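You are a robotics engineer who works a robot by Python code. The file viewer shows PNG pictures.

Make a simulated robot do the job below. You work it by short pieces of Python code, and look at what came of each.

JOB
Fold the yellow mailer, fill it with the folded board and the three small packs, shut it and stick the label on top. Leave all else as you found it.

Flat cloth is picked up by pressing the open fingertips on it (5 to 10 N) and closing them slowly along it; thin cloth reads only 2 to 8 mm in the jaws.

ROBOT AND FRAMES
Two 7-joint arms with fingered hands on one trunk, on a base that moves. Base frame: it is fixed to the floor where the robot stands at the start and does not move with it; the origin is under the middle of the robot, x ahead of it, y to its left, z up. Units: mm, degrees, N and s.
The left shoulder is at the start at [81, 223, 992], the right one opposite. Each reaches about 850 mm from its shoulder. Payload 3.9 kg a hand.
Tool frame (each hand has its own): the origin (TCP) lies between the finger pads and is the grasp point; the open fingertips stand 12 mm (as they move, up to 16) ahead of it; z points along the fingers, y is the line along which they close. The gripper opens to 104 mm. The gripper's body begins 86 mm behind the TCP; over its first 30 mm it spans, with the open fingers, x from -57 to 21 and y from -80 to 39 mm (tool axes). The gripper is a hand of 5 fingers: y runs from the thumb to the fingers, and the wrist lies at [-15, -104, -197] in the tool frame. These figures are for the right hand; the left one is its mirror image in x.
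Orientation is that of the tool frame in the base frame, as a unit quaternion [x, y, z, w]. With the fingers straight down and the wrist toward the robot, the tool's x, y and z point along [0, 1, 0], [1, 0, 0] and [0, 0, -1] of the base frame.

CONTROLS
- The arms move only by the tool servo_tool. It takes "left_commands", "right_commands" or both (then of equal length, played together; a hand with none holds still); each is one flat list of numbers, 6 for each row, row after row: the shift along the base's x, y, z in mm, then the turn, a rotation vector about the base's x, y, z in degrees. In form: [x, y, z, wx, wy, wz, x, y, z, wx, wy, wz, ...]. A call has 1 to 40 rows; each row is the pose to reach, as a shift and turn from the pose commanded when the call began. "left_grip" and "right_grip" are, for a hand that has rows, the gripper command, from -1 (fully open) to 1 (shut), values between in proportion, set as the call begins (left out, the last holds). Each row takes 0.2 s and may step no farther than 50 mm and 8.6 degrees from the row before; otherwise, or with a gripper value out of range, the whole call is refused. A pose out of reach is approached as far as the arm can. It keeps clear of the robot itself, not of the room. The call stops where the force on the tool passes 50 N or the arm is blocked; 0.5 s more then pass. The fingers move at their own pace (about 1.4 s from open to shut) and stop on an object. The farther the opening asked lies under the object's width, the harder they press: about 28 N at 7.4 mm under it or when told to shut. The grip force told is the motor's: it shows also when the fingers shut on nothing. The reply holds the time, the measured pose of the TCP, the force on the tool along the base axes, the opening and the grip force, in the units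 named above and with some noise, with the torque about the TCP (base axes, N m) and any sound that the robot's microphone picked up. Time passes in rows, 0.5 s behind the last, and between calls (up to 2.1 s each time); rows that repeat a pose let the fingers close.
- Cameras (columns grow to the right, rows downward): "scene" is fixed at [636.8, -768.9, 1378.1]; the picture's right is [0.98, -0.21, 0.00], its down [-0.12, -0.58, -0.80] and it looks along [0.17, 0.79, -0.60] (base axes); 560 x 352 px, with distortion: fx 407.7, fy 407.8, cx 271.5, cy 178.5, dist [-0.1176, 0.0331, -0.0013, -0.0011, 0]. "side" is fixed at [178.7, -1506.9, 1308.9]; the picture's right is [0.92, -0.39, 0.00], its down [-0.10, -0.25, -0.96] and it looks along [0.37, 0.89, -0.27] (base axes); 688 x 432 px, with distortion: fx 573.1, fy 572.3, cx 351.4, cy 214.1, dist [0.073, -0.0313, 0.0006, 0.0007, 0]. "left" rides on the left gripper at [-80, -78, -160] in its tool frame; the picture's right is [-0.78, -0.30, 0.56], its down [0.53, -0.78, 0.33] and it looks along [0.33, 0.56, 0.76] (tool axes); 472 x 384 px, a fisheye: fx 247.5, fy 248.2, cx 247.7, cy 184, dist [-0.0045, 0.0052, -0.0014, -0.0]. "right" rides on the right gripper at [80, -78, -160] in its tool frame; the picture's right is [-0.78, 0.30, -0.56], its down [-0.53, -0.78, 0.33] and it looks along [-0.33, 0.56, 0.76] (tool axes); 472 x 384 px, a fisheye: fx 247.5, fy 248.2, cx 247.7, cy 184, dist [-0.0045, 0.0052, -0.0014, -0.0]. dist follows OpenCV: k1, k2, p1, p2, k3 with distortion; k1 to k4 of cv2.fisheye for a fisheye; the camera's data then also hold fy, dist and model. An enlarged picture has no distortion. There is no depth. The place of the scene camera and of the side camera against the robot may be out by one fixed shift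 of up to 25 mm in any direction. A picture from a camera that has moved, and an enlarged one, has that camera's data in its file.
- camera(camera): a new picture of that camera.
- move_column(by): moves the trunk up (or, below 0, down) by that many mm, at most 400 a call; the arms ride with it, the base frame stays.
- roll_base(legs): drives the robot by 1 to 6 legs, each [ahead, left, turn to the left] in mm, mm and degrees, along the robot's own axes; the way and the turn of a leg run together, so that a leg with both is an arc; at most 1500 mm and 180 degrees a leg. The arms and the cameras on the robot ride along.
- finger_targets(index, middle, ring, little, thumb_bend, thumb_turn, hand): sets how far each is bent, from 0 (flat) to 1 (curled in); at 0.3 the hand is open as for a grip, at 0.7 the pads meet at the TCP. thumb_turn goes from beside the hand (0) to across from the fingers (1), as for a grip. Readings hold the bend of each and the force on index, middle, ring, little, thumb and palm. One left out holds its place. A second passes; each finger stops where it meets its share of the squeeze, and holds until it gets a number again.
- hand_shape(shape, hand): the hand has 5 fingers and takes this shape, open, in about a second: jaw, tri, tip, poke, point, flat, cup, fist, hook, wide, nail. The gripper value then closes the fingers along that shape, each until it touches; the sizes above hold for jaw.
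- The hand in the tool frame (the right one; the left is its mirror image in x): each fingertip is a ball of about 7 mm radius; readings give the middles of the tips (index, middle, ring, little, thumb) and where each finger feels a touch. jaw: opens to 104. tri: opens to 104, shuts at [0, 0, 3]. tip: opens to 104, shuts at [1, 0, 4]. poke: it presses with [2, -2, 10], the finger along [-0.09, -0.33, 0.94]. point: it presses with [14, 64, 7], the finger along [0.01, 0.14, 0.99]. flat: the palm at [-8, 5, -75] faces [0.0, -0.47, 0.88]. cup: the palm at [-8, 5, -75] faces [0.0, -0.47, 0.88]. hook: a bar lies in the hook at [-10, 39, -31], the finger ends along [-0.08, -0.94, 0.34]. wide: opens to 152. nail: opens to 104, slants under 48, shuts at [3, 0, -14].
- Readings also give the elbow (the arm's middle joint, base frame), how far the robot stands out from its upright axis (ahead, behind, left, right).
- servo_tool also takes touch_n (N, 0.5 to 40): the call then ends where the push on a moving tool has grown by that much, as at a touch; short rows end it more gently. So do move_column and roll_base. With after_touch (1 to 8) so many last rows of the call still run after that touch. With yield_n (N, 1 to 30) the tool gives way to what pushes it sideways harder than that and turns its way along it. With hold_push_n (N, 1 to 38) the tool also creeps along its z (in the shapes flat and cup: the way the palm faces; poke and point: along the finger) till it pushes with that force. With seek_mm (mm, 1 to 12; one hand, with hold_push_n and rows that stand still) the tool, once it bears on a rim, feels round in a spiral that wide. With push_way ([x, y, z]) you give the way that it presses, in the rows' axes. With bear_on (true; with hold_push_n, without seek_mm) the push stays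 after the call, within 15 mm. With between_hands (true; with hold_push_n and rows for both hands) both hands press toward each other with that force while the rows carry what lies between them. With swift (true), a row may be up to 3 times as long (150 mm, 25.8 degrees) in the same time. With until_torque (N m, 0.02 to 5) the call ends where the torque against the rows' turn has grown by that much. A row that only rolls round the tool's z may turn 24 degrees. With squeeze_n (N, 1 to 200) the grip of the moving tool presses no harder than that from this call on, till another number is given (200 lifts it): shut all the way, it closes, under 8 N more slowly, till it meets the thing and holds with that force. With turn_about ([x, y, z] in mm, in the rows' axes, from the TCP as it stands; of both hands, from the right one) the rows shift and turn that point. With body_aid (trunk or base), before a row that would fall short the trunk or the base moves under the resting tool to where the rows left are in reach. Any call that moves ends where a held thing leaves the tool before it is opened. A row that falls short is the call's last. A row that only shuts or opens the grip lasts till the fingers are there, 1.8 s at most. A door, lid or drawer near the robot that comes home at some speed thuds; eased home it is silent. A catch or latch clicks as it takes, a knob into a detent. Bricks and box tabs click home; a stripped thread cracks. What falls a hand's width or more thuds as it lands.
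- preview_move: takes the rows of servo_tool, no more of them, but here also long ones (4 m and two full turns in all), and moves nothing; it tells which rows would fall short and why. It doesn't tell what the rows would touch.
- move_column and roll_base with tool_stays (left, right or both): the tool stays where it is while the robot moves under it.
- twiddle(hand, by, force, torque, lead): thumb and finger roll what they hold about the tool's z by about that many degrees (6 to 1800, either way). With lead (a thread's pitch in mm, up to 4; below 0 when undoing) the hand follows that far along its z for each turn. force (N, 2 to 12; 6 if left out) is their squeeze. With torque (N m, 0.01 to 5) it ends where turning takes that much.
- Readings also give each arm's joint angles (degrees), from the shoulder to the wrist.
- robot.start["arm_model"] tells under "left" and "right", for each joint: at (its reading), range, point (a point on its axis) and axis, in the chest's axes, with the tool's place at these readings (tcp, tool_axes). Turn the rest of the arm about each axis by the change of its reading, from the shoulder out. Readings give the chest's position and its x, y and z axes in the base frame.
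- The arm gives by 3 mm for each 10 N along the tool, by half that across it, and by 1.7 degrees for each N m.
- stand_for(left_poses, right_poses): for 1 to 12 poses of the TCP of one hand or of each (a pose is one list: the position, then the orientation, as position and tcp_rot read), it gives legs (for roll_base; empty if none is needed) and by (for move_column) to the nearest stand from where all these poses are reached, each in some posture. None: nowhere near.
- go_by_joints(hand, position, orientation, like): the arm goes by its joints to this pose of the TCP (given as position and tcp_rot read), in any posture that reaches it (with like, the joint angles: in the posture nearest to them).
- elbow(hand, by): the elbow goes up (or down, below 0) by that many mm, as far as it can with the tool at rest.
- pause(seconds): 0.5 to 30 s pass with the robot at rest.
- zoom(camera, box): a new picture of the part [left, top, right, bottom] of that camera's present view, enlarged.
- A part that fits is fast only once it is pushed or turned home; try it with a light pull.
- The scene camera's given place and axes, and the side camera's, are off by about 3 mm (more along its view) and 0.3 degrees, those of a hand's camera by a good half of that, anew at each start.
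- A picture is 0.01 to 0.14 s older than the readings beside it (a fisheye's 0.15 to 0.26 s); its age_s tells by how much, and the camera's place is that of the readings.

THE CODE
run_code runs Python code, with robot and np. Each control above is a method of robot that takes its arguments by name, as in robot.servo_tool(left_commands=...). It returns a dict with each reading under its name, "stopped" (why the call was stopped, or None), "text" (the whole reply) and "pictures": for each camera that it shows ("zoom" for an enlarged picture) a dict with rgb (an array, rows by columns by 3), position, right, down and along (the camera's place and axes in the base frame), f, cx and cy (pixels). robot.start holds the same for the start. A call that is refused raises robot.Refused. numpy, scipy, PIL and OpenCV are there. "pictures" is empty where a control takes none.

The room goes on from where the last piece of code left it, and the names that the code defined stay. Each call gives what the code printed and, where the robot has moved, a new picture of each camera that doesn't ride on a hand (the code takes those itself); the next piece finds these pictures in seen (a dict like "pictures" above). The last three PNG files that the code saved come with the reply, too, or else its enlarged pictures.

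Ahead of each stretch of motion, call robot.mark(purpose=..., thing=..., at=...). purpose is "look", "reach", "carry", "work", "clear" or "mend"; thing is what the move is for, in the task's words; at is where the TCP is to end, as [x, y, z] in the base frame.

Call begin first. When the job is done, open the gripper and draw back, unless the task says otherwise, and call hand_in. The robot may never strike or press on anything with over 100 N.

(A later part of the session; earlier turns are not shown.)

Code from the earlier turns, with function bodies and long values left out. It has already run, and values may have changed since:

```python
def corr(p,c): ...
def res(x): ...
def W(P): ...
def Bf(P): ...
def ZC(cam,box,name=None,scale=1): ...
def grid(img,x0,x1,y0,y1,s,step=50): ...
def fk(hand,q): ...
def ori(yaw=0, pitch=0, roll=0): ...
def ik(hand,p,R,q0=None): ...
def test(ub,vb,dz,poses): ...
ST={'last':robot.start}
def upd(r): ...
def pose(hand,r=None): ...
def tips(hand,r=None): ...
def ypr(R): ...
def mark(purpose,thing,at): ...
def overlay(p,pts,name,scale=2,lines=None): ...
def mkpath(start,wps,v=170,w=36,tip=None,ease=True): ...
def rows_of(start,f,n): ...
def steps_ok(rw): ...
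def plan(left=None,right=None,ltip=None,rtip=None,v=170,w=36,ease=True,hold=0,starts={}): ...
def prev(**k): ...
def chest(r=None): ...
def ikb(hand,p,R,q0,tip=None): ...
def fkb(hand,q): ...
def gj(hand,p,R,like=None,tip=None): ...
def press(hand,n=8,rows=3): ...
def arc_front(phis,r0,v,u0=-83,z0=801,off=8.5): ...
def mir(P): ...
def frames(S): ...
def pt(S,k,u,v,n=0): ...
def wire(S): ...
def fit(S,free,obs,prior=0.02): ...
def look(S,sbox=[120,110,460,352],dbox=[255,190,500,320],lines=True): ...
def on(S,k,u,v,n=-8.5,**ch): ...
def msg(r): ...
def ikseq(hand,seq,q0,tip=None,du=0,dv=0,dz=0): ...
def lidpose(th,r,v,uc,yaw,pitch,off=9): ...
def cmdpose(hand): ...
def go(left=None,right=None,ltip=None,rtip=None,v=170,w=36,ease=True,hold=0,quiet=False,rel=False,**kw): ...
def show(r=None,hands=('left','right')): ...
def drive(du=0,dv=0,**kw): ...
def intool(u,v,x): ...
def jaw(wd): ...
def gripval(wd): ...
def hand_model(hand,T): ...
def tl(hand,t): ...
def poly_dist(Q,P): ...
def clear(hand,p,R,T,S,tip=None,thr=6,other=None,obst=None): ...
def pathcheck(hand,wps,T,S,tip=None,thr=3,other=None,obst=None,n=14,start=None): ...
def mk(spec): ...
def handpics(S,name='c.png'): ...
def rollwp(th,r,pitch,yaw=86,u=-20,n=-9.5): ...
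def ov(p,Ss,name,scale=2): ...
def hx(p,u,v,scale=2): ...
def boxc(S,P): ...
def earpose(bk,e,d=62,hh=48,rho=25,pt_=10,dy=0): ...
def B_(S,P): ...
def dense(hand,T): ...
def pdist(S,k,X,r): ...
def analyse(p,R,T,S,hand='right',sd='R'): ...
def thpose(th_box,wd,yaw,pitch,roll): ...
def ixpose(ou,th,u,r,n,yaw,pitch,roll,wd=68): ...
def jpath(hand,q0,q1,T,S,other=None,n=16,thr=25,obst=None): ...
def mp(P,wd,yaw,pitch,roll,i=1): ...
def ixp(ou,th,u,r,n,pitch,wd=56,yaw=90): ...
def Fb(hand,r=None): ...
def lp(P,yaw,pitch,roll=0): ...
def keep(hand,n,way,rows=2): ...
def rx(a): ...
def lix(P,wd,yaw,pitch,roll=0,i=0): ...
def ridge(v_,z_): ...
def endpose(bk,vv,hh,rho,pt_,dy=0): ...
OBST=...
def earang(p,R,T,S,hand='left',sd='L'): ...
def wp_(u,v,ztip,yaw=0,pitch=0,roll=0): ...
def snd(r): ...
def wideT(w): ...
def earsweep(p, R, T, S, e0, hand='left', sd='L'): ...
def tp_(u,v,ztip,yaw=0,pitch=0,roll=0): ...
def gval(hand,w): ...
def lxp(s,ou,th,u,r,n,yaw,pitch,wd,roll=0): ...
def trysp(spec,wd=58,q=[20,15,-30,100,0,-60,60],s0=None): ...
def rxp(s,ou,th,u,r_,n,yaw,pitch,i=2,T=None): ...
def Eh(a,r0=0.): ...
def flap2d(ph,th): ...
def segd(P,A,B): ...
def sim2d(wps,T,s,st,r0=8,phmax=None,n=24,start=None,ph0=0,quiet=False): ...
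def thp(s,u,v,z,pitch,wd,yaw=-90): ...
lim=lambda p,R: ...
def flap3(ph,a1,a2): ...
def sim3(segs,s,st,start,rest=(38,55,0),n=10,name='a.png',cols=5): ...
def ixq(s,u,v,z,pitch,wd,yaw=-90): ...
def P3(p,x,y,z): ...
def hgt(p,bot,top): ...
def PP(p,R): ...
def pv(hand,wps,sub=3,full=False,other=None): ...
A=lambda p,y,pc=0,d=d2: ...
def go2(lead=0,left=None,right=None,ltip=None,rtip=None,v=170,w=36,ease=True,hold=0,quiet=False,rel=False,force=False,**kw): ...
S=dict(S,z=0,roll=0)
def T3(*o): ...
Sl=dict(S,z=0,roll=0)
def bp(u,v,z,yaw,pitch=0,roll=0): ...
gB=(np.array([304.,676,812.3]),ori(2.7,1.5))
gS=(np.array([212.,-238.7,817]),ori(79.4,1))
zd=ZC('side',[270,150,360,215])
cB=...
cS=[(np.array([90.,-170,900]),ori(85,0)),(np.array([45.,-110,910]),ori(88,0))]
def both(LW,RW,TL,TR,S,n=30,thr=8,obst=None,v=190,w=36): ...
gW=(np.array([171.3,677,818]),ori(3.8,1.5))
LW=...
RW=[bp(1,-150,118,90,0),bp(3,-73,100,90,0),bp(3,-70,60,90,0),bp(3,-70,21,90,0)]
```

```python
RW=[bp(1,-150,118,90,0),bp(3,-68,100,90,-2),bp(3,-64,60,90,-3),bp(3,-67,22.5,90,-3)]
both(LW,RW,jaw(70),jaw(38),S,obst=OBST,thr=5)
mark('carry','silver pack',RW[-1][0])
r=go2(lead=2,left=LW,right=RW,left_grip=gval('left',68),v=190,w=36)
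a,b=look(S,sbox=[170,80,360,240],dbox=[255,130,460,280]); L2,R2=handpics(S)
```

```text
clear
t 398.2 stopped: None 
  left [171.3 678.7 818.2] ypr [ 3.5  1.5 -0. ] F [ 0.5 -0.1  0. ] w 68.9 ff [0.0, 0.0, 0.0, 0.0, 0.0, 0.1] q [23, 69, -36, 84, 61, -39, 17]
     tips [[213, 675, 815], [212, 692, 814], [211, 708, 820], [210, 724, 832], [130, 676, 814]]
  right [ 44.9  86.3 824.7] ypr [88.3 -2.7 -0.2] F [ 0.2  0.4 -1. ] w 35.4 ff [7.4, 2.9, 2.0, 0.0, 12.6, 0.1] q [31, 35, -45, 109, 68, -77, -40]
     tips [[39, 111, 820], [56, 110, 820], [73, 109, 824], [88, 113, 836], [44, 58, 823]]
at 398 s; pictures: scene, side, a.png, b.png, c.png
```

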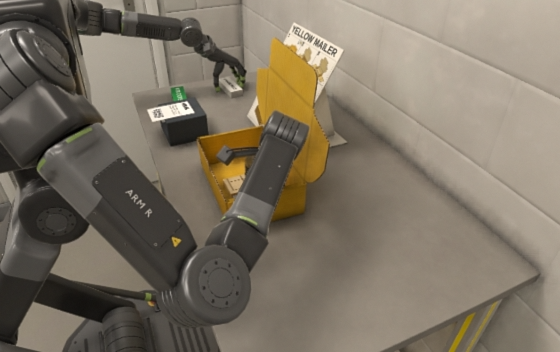

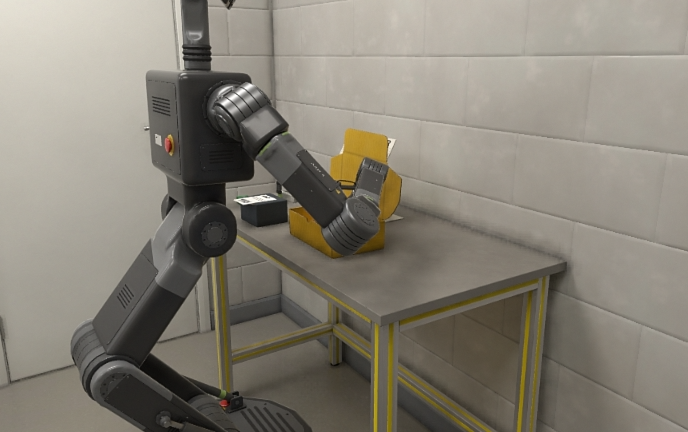

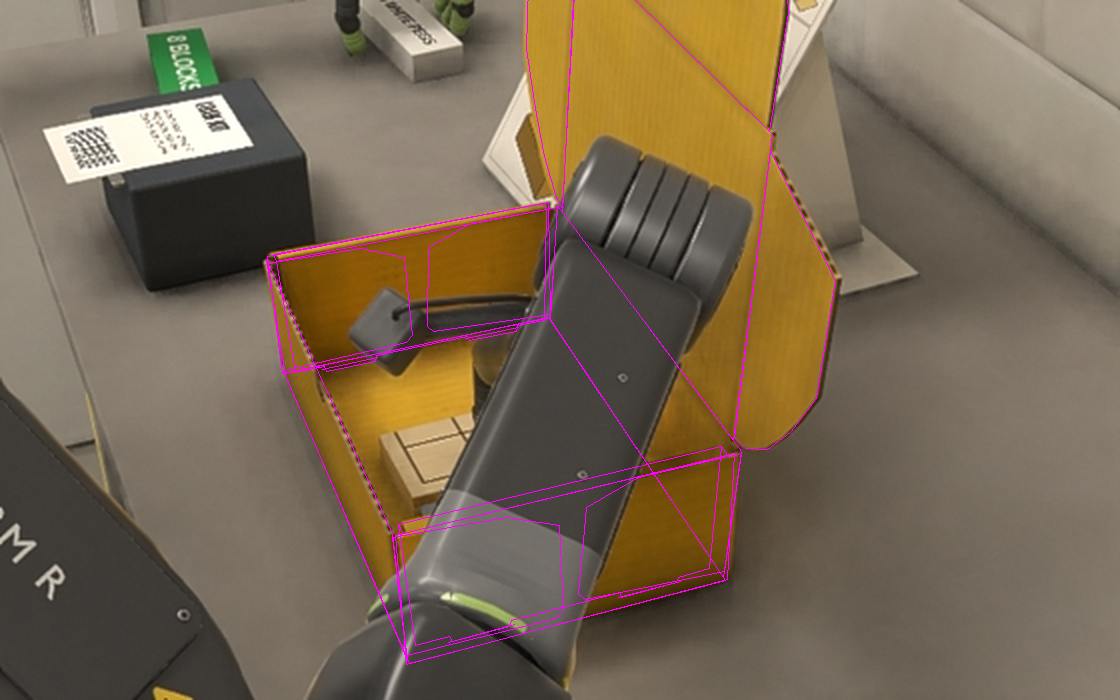

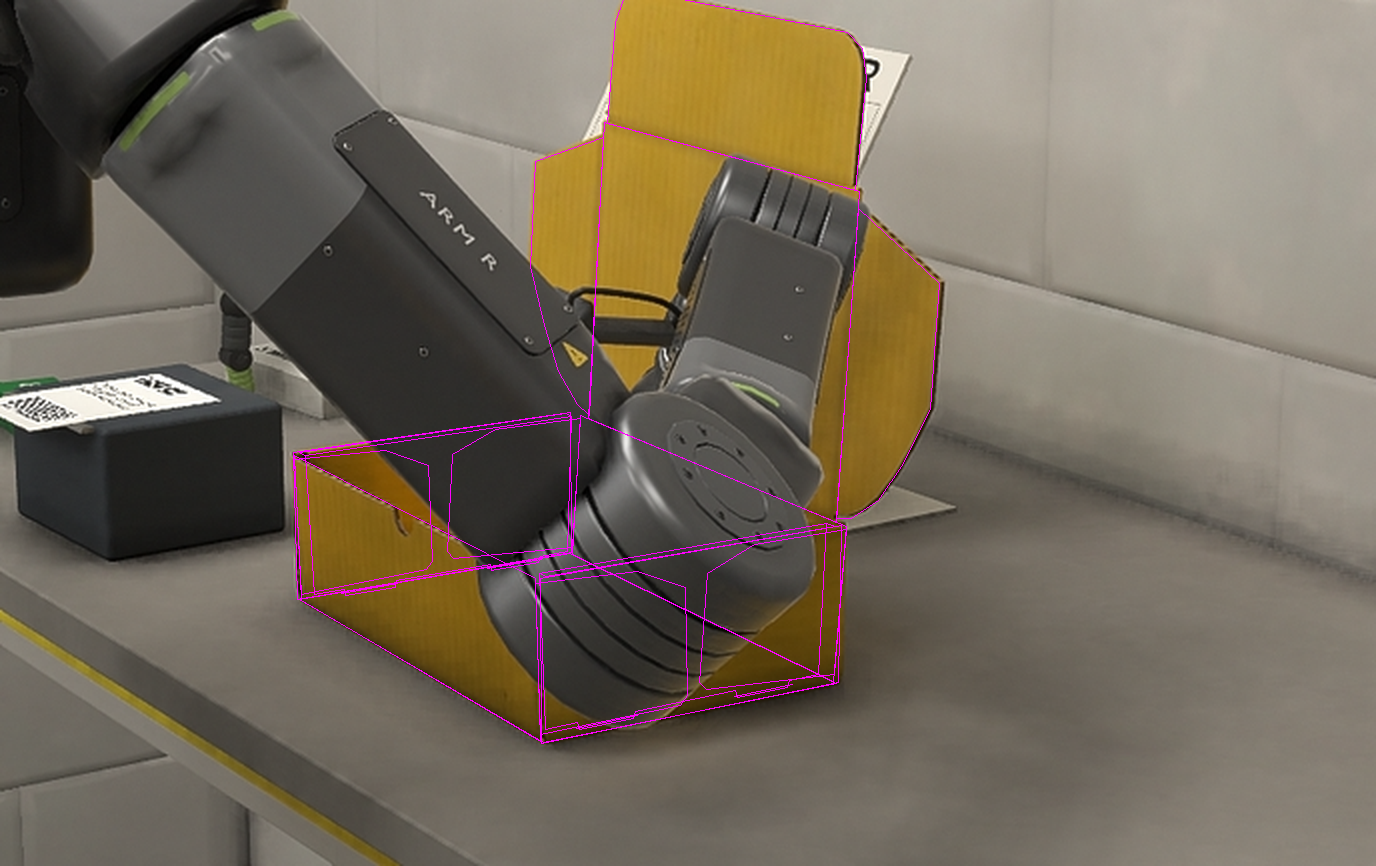

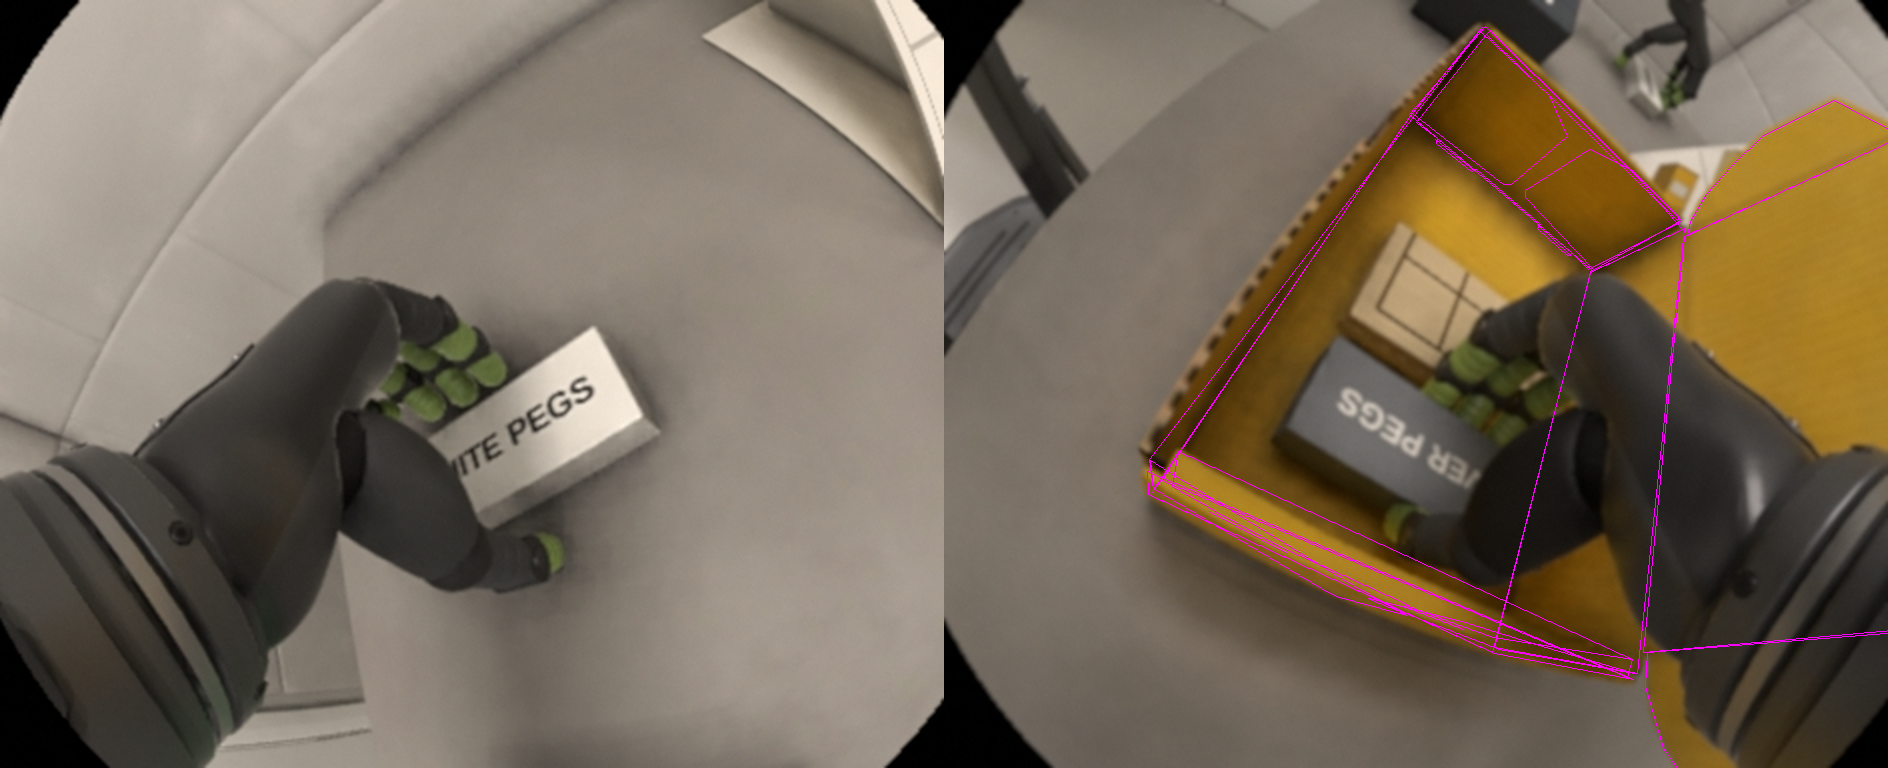

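```python
def lidS(beta,a,gam=0,back=None,s0=None):
    s0=s0 or Sl; bk=s0['back'] if back is None else back
    return dict(s0,back=bk,lid=180-beta-bk,wL=a,wR=a,tuck=gam)
def wingp(side,s,yaw,down,ss=112,w=48,backoff=0,dv=0):
    P=pt(s,'wL' if side>0 else 'wR',159+ss,side*(117+w),0); R=ori(s['yaw']+side*yaw,0,-side*(90-down))
    return P-R[:,2]*(3+backoff)+frames(s)['base'][0][:,1]*side*dv,R
beta0=180-Sl['back']-Sl['lid']; print(beta0)
seq=[(beta0,0,None,10,42),(beta0-2,25,None,24,40),(beta0-5,55,87,43,36),(beta0-10,80,88,60,31),(75,92,89,68,26),(62,92,90,68,18),(52,92,90,68,12)]
qs={'left':[40,55,-30,90,60,-50,0],'right':list(ST['last']['right_joint angles'])}
for be,a_,bk,yw,dn in seq:
    s=lidS(be,a_,0,bk); pl=wingp(1,s,yw,dn); pr=wingp(-1,s,yw,dn); o=''
    for hd,pp in (('left',pl),('right',pr)):
        qs[hd],e,mg,el=ikb(hd,pp[0]+[180,0,0],pp[1],qs[hd]); o+=' %s e%.0f mg%d'%(qs[hd].round().astype(int),e,mg)
    print(round(be),a_,boxc(Sl,pl[0]).round(),o,'|',clear('left',*pl,jaw(2),s,thr=8,other=('right',*pr,jaw(2)),obst=OBST))
preR=wingp(-1,lidS(beta0,0),10,42,backoff=75)
pW=bp(3,67,21,-90,-3)
LW=[(gW[0]+[-4,-2,35],ori(2,1.5)),(np.array([120.,620,900]),ori(-22,2)),(np.array([42.,470,922]),ori(-57,2)),bp(1,120,118,-84,0),bp(3,66,95,-90,-2),bp(3,64,60,-90,-3),pW]
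RW=[bp(3,-65,60,90,-3),bp(2,-70,105,86,-2),bp(10,-170,150,55,0,12),bp(50,-240,205,15,0,35),preR]
both(LW,RW,jaw(38),jaw(48),S,obst=OBST,thr=8)
pv('right',RW); pv('left',LW)
```

```text
93.5
94 0 [ 94. 167. 191.]  [ 56  38 -47  81  67 -46  52] e0 mg60 [ 48  39 -34  83  66 -51  48] e0 mg60 | wL/ring2 -3, card/middle1 -9
92 25 [ 69. 163. 192.]  [ 45  37 -39  97  39 -53  80] e0 mg47 [ 40  41 -32  99  41 -53  78] e0 mg44 | wL/index2 -1
88 55 [ 42. 146. 190.]  [ 31  21 -27 110   6 -69  95] e0 mg34 [ 27  24 -20 112   8 -69  93] e0 mg31 | wL/index2 -2
84 80 [ 22. 127. 185.]  [ 24   8 -29 112 -23 -77 108] e0 mg30 [ 20  10 -23 116 -21 -76 105] e0 mg28 | wL/index2 -3
75 92 [  5. 116. 175.]  [ 19   3 -33 112 -38 -76 118] e0 mg26 [ 16   5 -27 116 -37 -75 116] e0 mg28 | wL/index2 -3
62 92 [-16. 116. 155.]  [ 10   4 -33 113 -47 -65 129] e0 mg27 [  7   6 -27 116 -46 -63 127] e0 mg27 | wL/index2 -3
52 92 [-28. 116. 137.]  [  4   3 -31 110 -57 -55 139] e0 mg26 [  0   4 -25 114 -55 -53 137] e0 mg27 | wL/index2 -3
1: L[] R[spR/thumb1 5, inR/thumb1 5]
12: L[] R[wR/little1 6]
13: L[] R[wR/little1 4]
14: L[] R[wR/little1 3]
15: L[] R[wR/ring1 4]
16: L[] R[wR/middle1 8]
29: L[spL/thumb1 6, inL/thumb1 6] R[]
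30: L[base/middle2 7, spL/thumb1 7, inL/thumb1 5] R[]
right 15 every row is in reach
left 21 every row is in reach
at 398 s; pictures: scene, side
```

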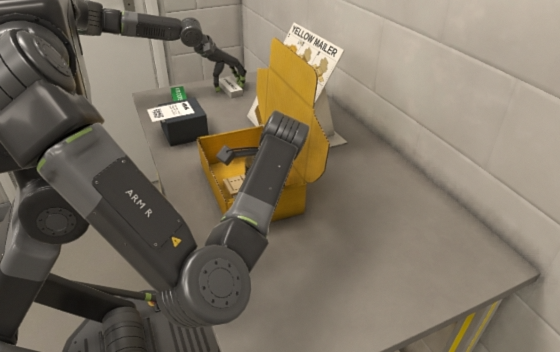

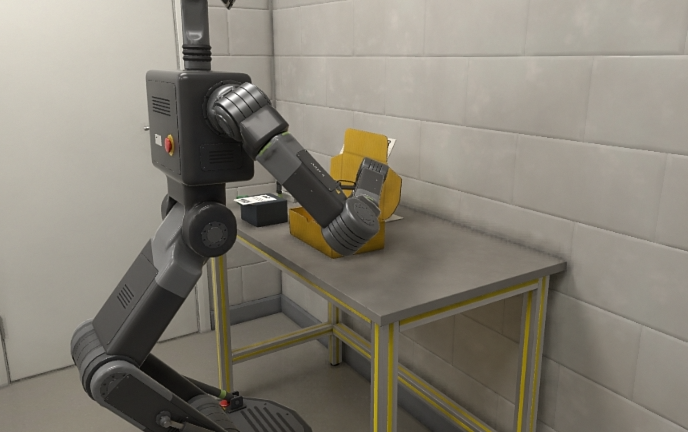

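```python
mark('reach','white pack',gW[0])
r=upd(robot.servo_tool(left_commands=[0]*6*5,right_commands=[0,0,-2.5,0,0,0]*5,left_grip=1,squeeze_n=14)); show(r)
RW=[bp(3,-64,60,90,-3),bp(0,-70,105,86,-2),bp(-12,-180,150,58,0,12),bp(40,-255,205,18,0,35),preR]
both(LW,RW,jaw(38),jaw(48),S,obst=OBST,thr=5)
if 30<r['left_width']<45 and r['left_finger forces'][4]>8:
    mark('carry','white pack',pW[0])
    r=go2(lead=2,left=LW,right=RW,right_grip=gval('right',47),v=190,w=36)
a,b=look(S,sbox=[170,80,360,240],dbox=[255,130,460,280]); L2,R2=handpics(S)
```

```text
t 399.9 stopped: None 
  left [171.  678.6 818.2] ypr [ 3.9  1.4 -0.1] F [ 0.  -0.3  0.3] w 36.5 ff [4.7, 3.1, 1.8, 0.2, 10.0, 0.0] q [23, 69, -36, 85, 60, -39, 18]
     tips [[194, 674, 815], [192, 691, 814], [191, 708, 819], [210, 724, 832], [143, 676, 815]]
  right [ 44.7  88.4 822.7] ypr [88.3 -2.7 -0.2] F [-0.1 -0.8  1.2] w 35.5 ff [7.8, 2.8, 2.0, 0.0, 13.1, 0.0] q [31, 35, -45, 109, 68, -77, -40]
     tips [[39, 113, 818], [56, 112, 818], [73, 112, 822], [87, 115, 834], [44, 60, 821]]
clear
t 406.2 stopped: None 
  left [ 47.2 217.9 828.4] ypr [-92.1  -2.    0.6] F [-0.1  0.4 10.3] w 35.2 ff [10.6, 15.5, 1.2, 0.0, 15.2, 0.1] q [41, 32, -58, 106, 70, -70, -36]
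     tips [[41, 197, 824], [57, 196, 824], [74, 195, 828], [87, 175, 839], [48, 248, 827]]
  right [ 118.9  -69.5 1042. ] ypr [-12.5  -0.9  47.9] F [-0.4 -0.  -0.9] w 47.0 ff [0.0, 0.1, 0.0, 0.0, 0.1, 0.1] q [10, 61, 1, 124, 72, -56, 60]
     tips [[150, -69, 1044], [149, -81, 1031], [145, -93, 1021], [143, -112, 1019], [88, -60, 1041]]
at 406 s; pictures: scene, side, a.png, b.png, c.png
```

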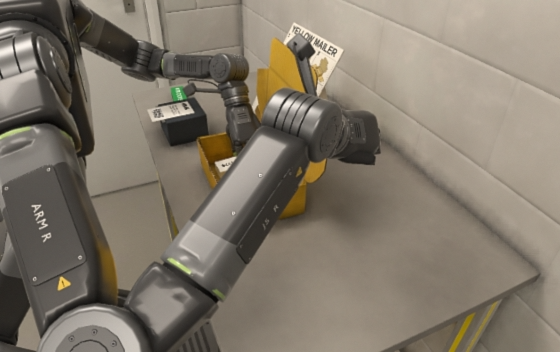

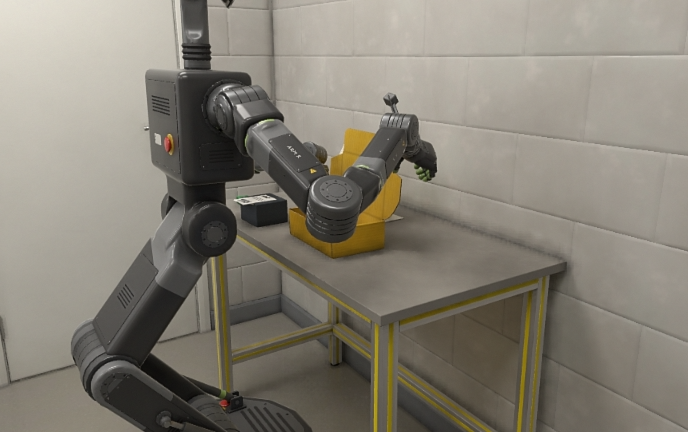

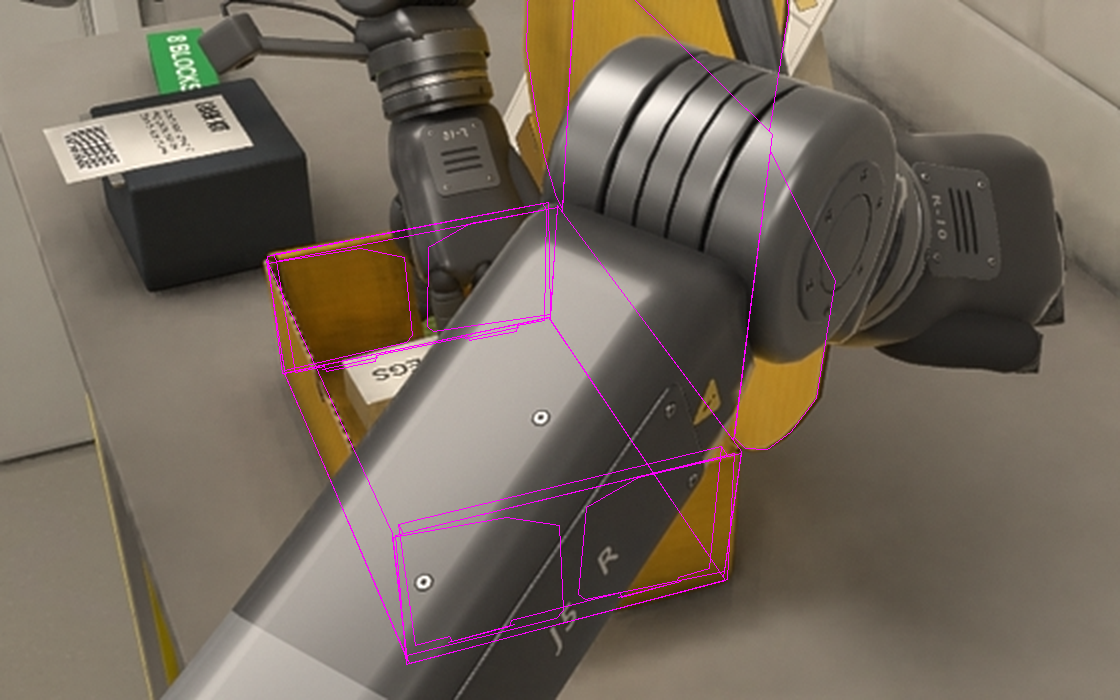

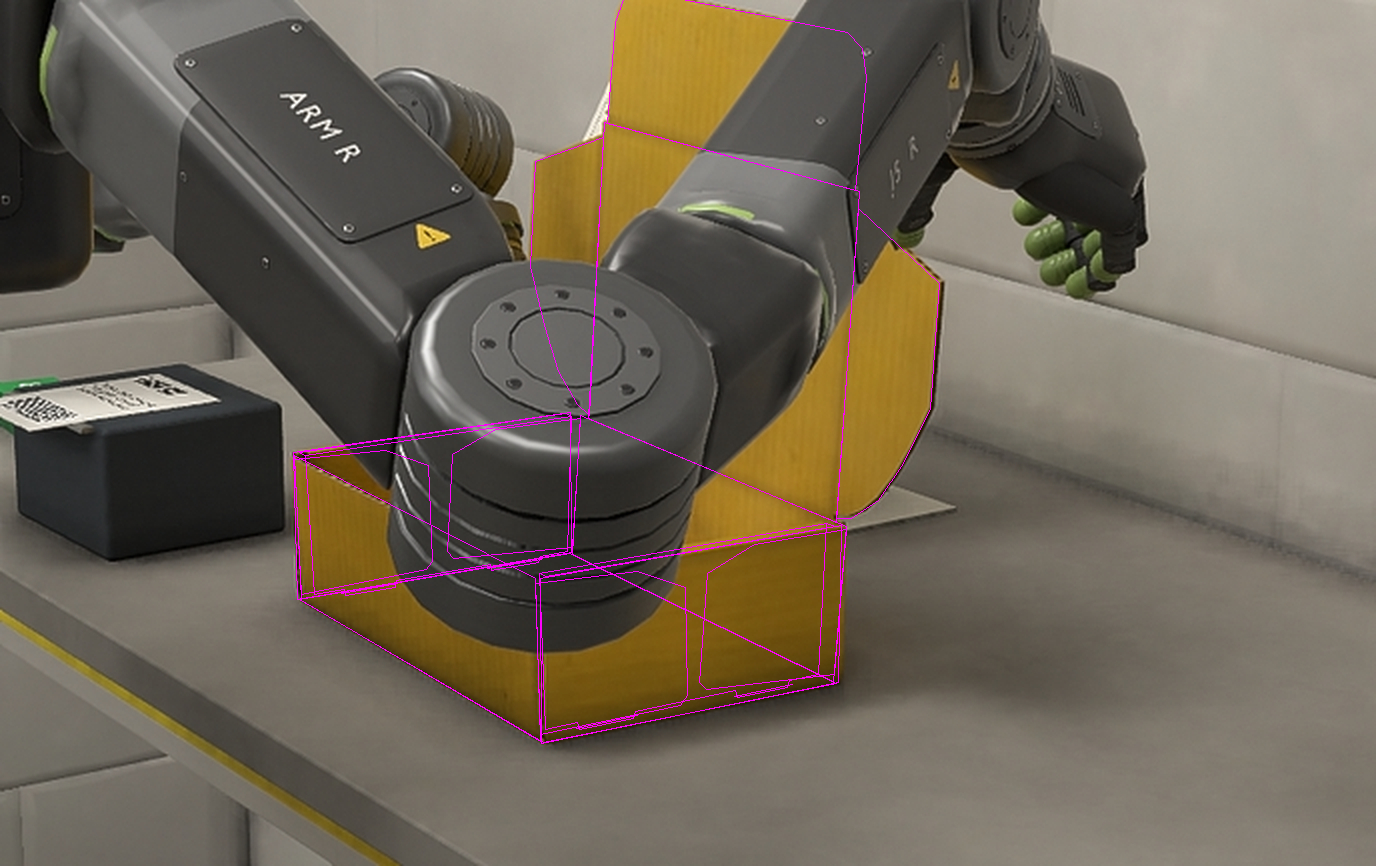

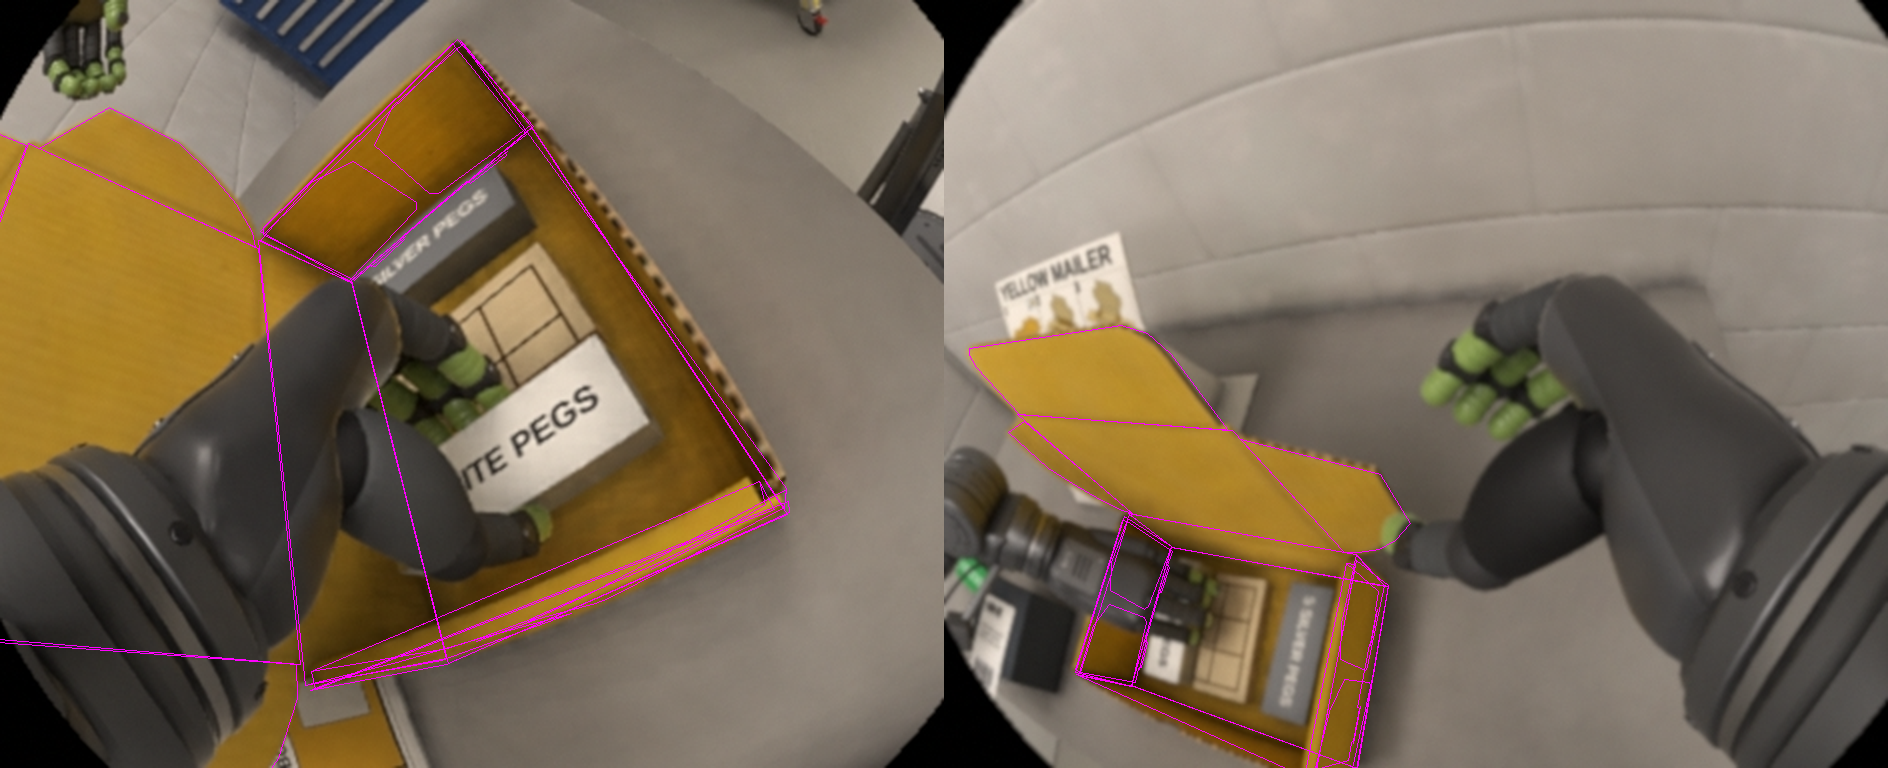

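```python
mark('carry','white pack',bp(3,70,21,-90)[0])
r=go(left=[bp(3,69.5,28.5,-90,-3),bp(3,70.5,21,-90,-3)],v=40)
print(boxc(Sl,tips('left')).round())
zl=ZC('left',[180,100,400,320]); overlay(zl,None,'a.png',2,None)
zr=ZC('right',[50,260,240,384]); overlay(zr,None,'b.png',2,None)
```

```text
t 407.4 stopped: None 
  left [ 46.8 222.8 824.7] ypr [-92.   -3.7  -0.6] F [-0.7  0.1  3.7] w 34.9 ff [6.6, 11.3, 1.3, 0.0, 14.5, 0.1] q [41, 32, -58, 105, 70, -72, -35]
     tips [[41, 200, 819], [57, 201, 820], [73, 200, 823], [87, 179, 833], [48, 252, 824]]
[[-3. 46. 18.]
 [13. 47. 19.]
 [29. 47. 22.]
 [44. 27. 32.]
 [ 2. 98. 23.]]
at 407 s; pictures: scene, side, a.png, b.png
```

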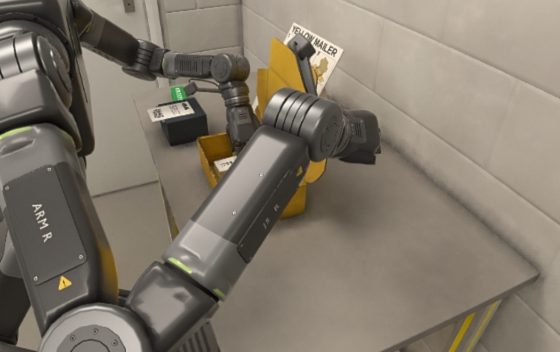

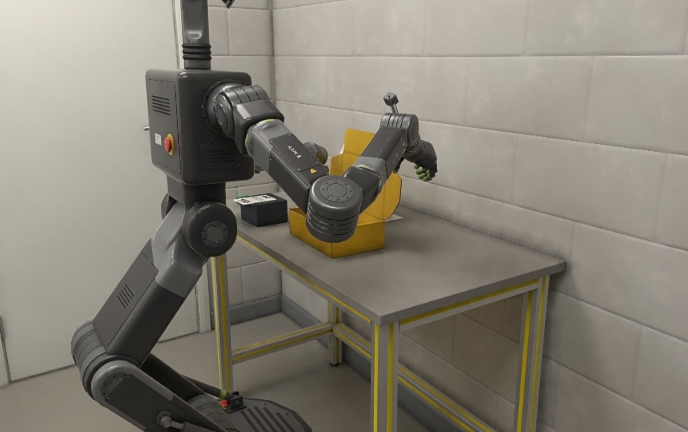

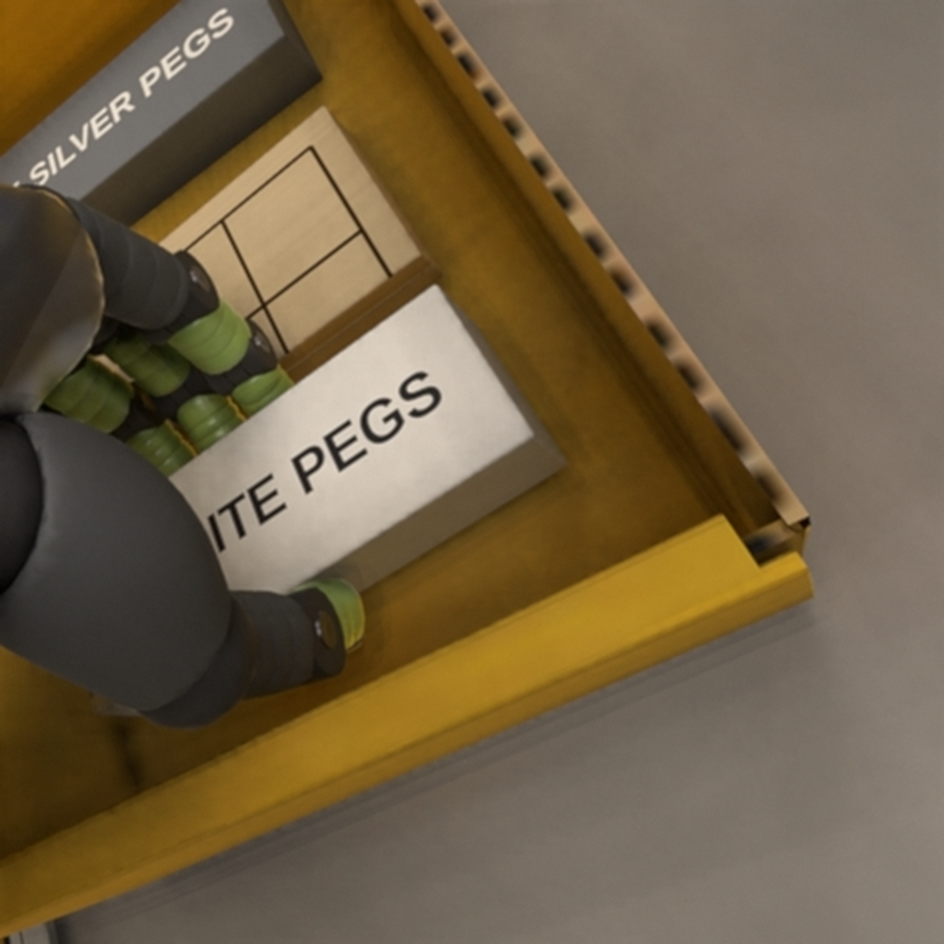

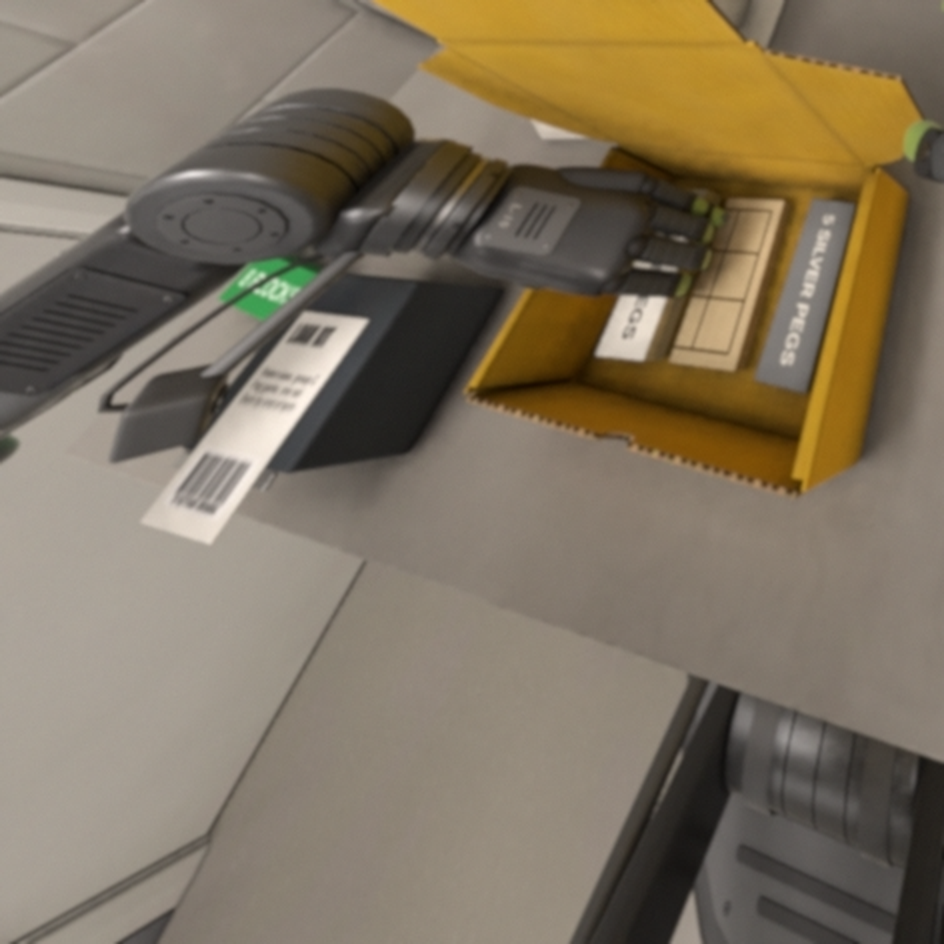

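```python
gG=(np.array([-3.5,670,817.5]),ori(-6.2,1.5))
LW=[bp(3,67,50,-90,-3),bp(2,66,100,-89,-2),(np.array([38.,370,922]),ori(-68,0)),(np.array([12.,570,905]),ori(-25,2)),(gG[0]+[0,-4,40],ori(-8,1.5)),gG]
pathcheck('left',LW,jaw(58),S,thr=8,obst=OBST,n=24)
mark('reach','green pack',gG[0])
r=go2(lead=1,left=LW,left_grip=gval('left',58),v=190,w=36)
L2,R2=handpics(S)
print([P3(L2,*c_,823.5).round(1) for c_ in ()])
```

```text
left path: ['1/24: spL/thumb2 6, inL/thumb2 6', '24/24: table/thumb2 7']
t 413.7 stopped: None 
  left [ -3.4 669.7 817. ] ypr [-5.9  1.2 -0.3] F [-0.2 -0.1 -0.2] w 60.0 ff [0.0, 0.1, 0.1, 0.0, 0.0, 0.0] q [45, 100, -89, 109, 46, -8, 40]
     tips [[32, 660, 814], [34, 677, 814], [36, 694, 816], [39, 709, 830], [-40, 674, 813]]
[]
at 414 s; pictures: scene, side, c.png
```

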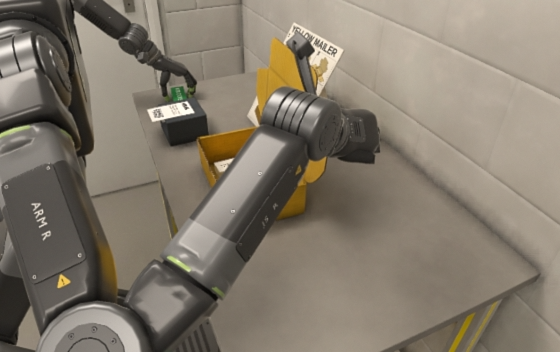

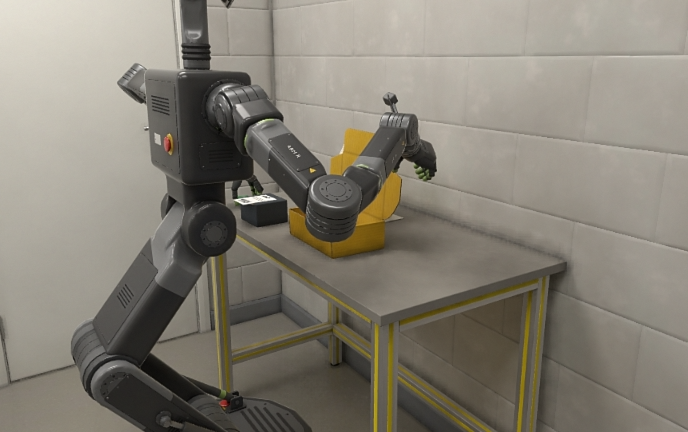

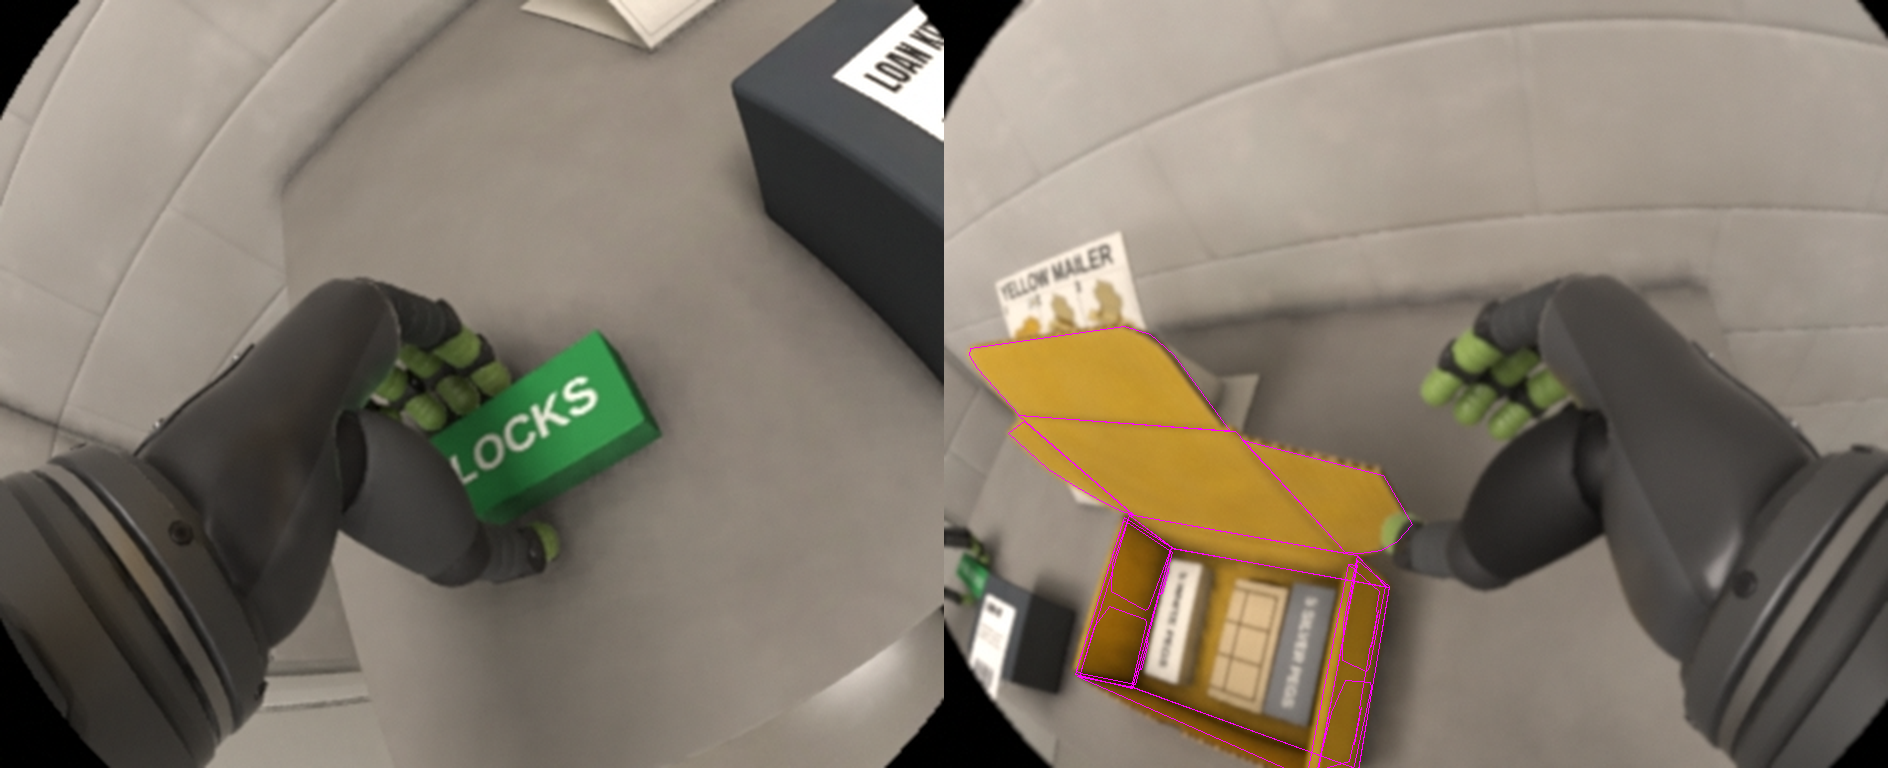

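```python
zr=ZC('right',[80,265,210,384]); overlay(zr,None,'a.png',2,None)
```

```text
at 414 s; pictures: a.png
```

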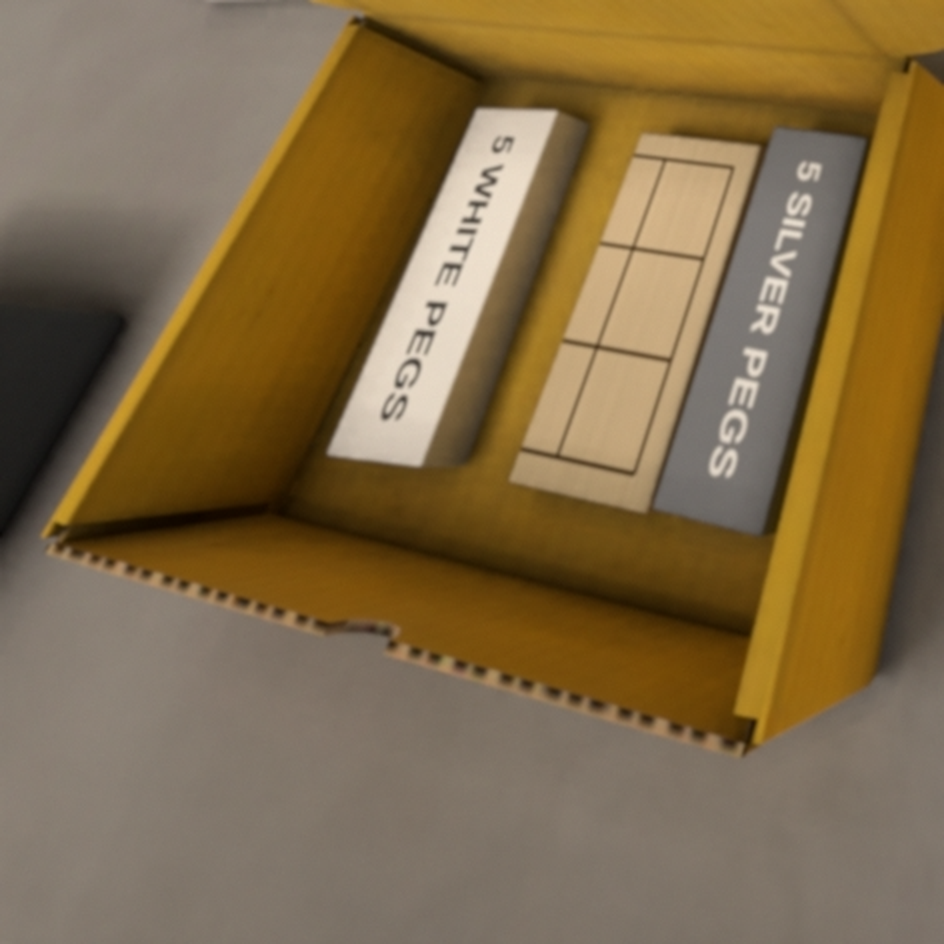

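```python
f_=lambda c_,z:boxc(Sl,P3(zr,*c_,z)).round(1)[:2].tolist()
print('board',[f_(c_,818.3) for c_ in ((641,135),(510,482),(762,144),(648,512))])
print('white',[f_(c_,826.3) for c_ in ((477,108),(556,110),(421,467),(328,456))])
print('silver',[f_(c_,826.3) for c_ in ((775,129),(866,138),(764,534),(652,509))])
print('rim',[f_(c_,880.5) for c_ in ((45,537),(759,743),(354,22),(913,60))])
```

```text
board [[61.4, 16.2], [-53.8, 15.9], [63.0, -42.1], [-53.6, -41.7]]
white [[63.7, 98.0], [66.2, 56.9], [-54.0, 48.3], [-56.6, 89.5]]
silver [[67.7, -50.5], [67.8, -91.5], [-51.6, -90.0], [-51.6, -47.5]]
rim [[-81.6, 129.6], [-82.4, -128.3], [82.0, 127.3], [84.8, -127.5]]
at 414 s; pictures: none, as the robot has not moved
```

```python
r=upd(robot.servo_tool(left_commands=[0,0,1.5,0,0,0]*5,left_grip=1,squeeze_n=14)); show(r,['left'])
zg_=pose('left')[0][2]-799.5
pG=bp(4,-8,17.4+zg_,-90,1.2)
LW=[(gG[0]+[2,-4,45],ori(-8,1.5)),(np.array([14.,590,915]),ori(-28,2)),(np.array([38.,400,925]),ori(-66,1)),bp(3,70,120,-86,1),bp(4,-6,85,-90,1.2),pG]
pR,RR=pose('right'); OR=('right',pR,RR,jaw(47))
pathcheck('left',LW,jaw(38),S,thr=12,obst=OBST,n=24,other=OR)
if 30<r['left_width']<45 and r['left_finger forces'][4]>8:
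    mark('carry','green pack',pG[0])
    r=go(left=LW,v=190,w=36)
L2,R2=handpics(S)
```

```text
t 415.2 stopped: None 
  left [ -4.7 670.5 818.2] ypr [-6.1  1.1 -0.4] F [ 0.1 -0.1 -0.1] w 35.1 ff [7.6, 2.6, 2.5, 0.0, 12.8, 0.0] q [44, 100, -89, 109, 47, -8, 40]
     tips [[18, 662, 816], [20, 679, 815], [20, 696, 819], [19, 712, 831], [-33, 673, 815]]
left path: clear
t 420.6 stopped: None 
  left [ 46.8 146.3 837.8] ypr [-91.9   1.6   0.2] F [-0.3  0.5  0.3] w 34.1 ff [8.1, 3.9, 2.4, 0.0, 14.4, 0.0] q [47, 26, -66, 102, 70, -64, -29]
     tips [[40, 123, 835], [58, 123, 835], [74, 124, 839], [87, 128, 850], [48, 175, 834]]
at 421 s; pictures: scene, side, c.png
```

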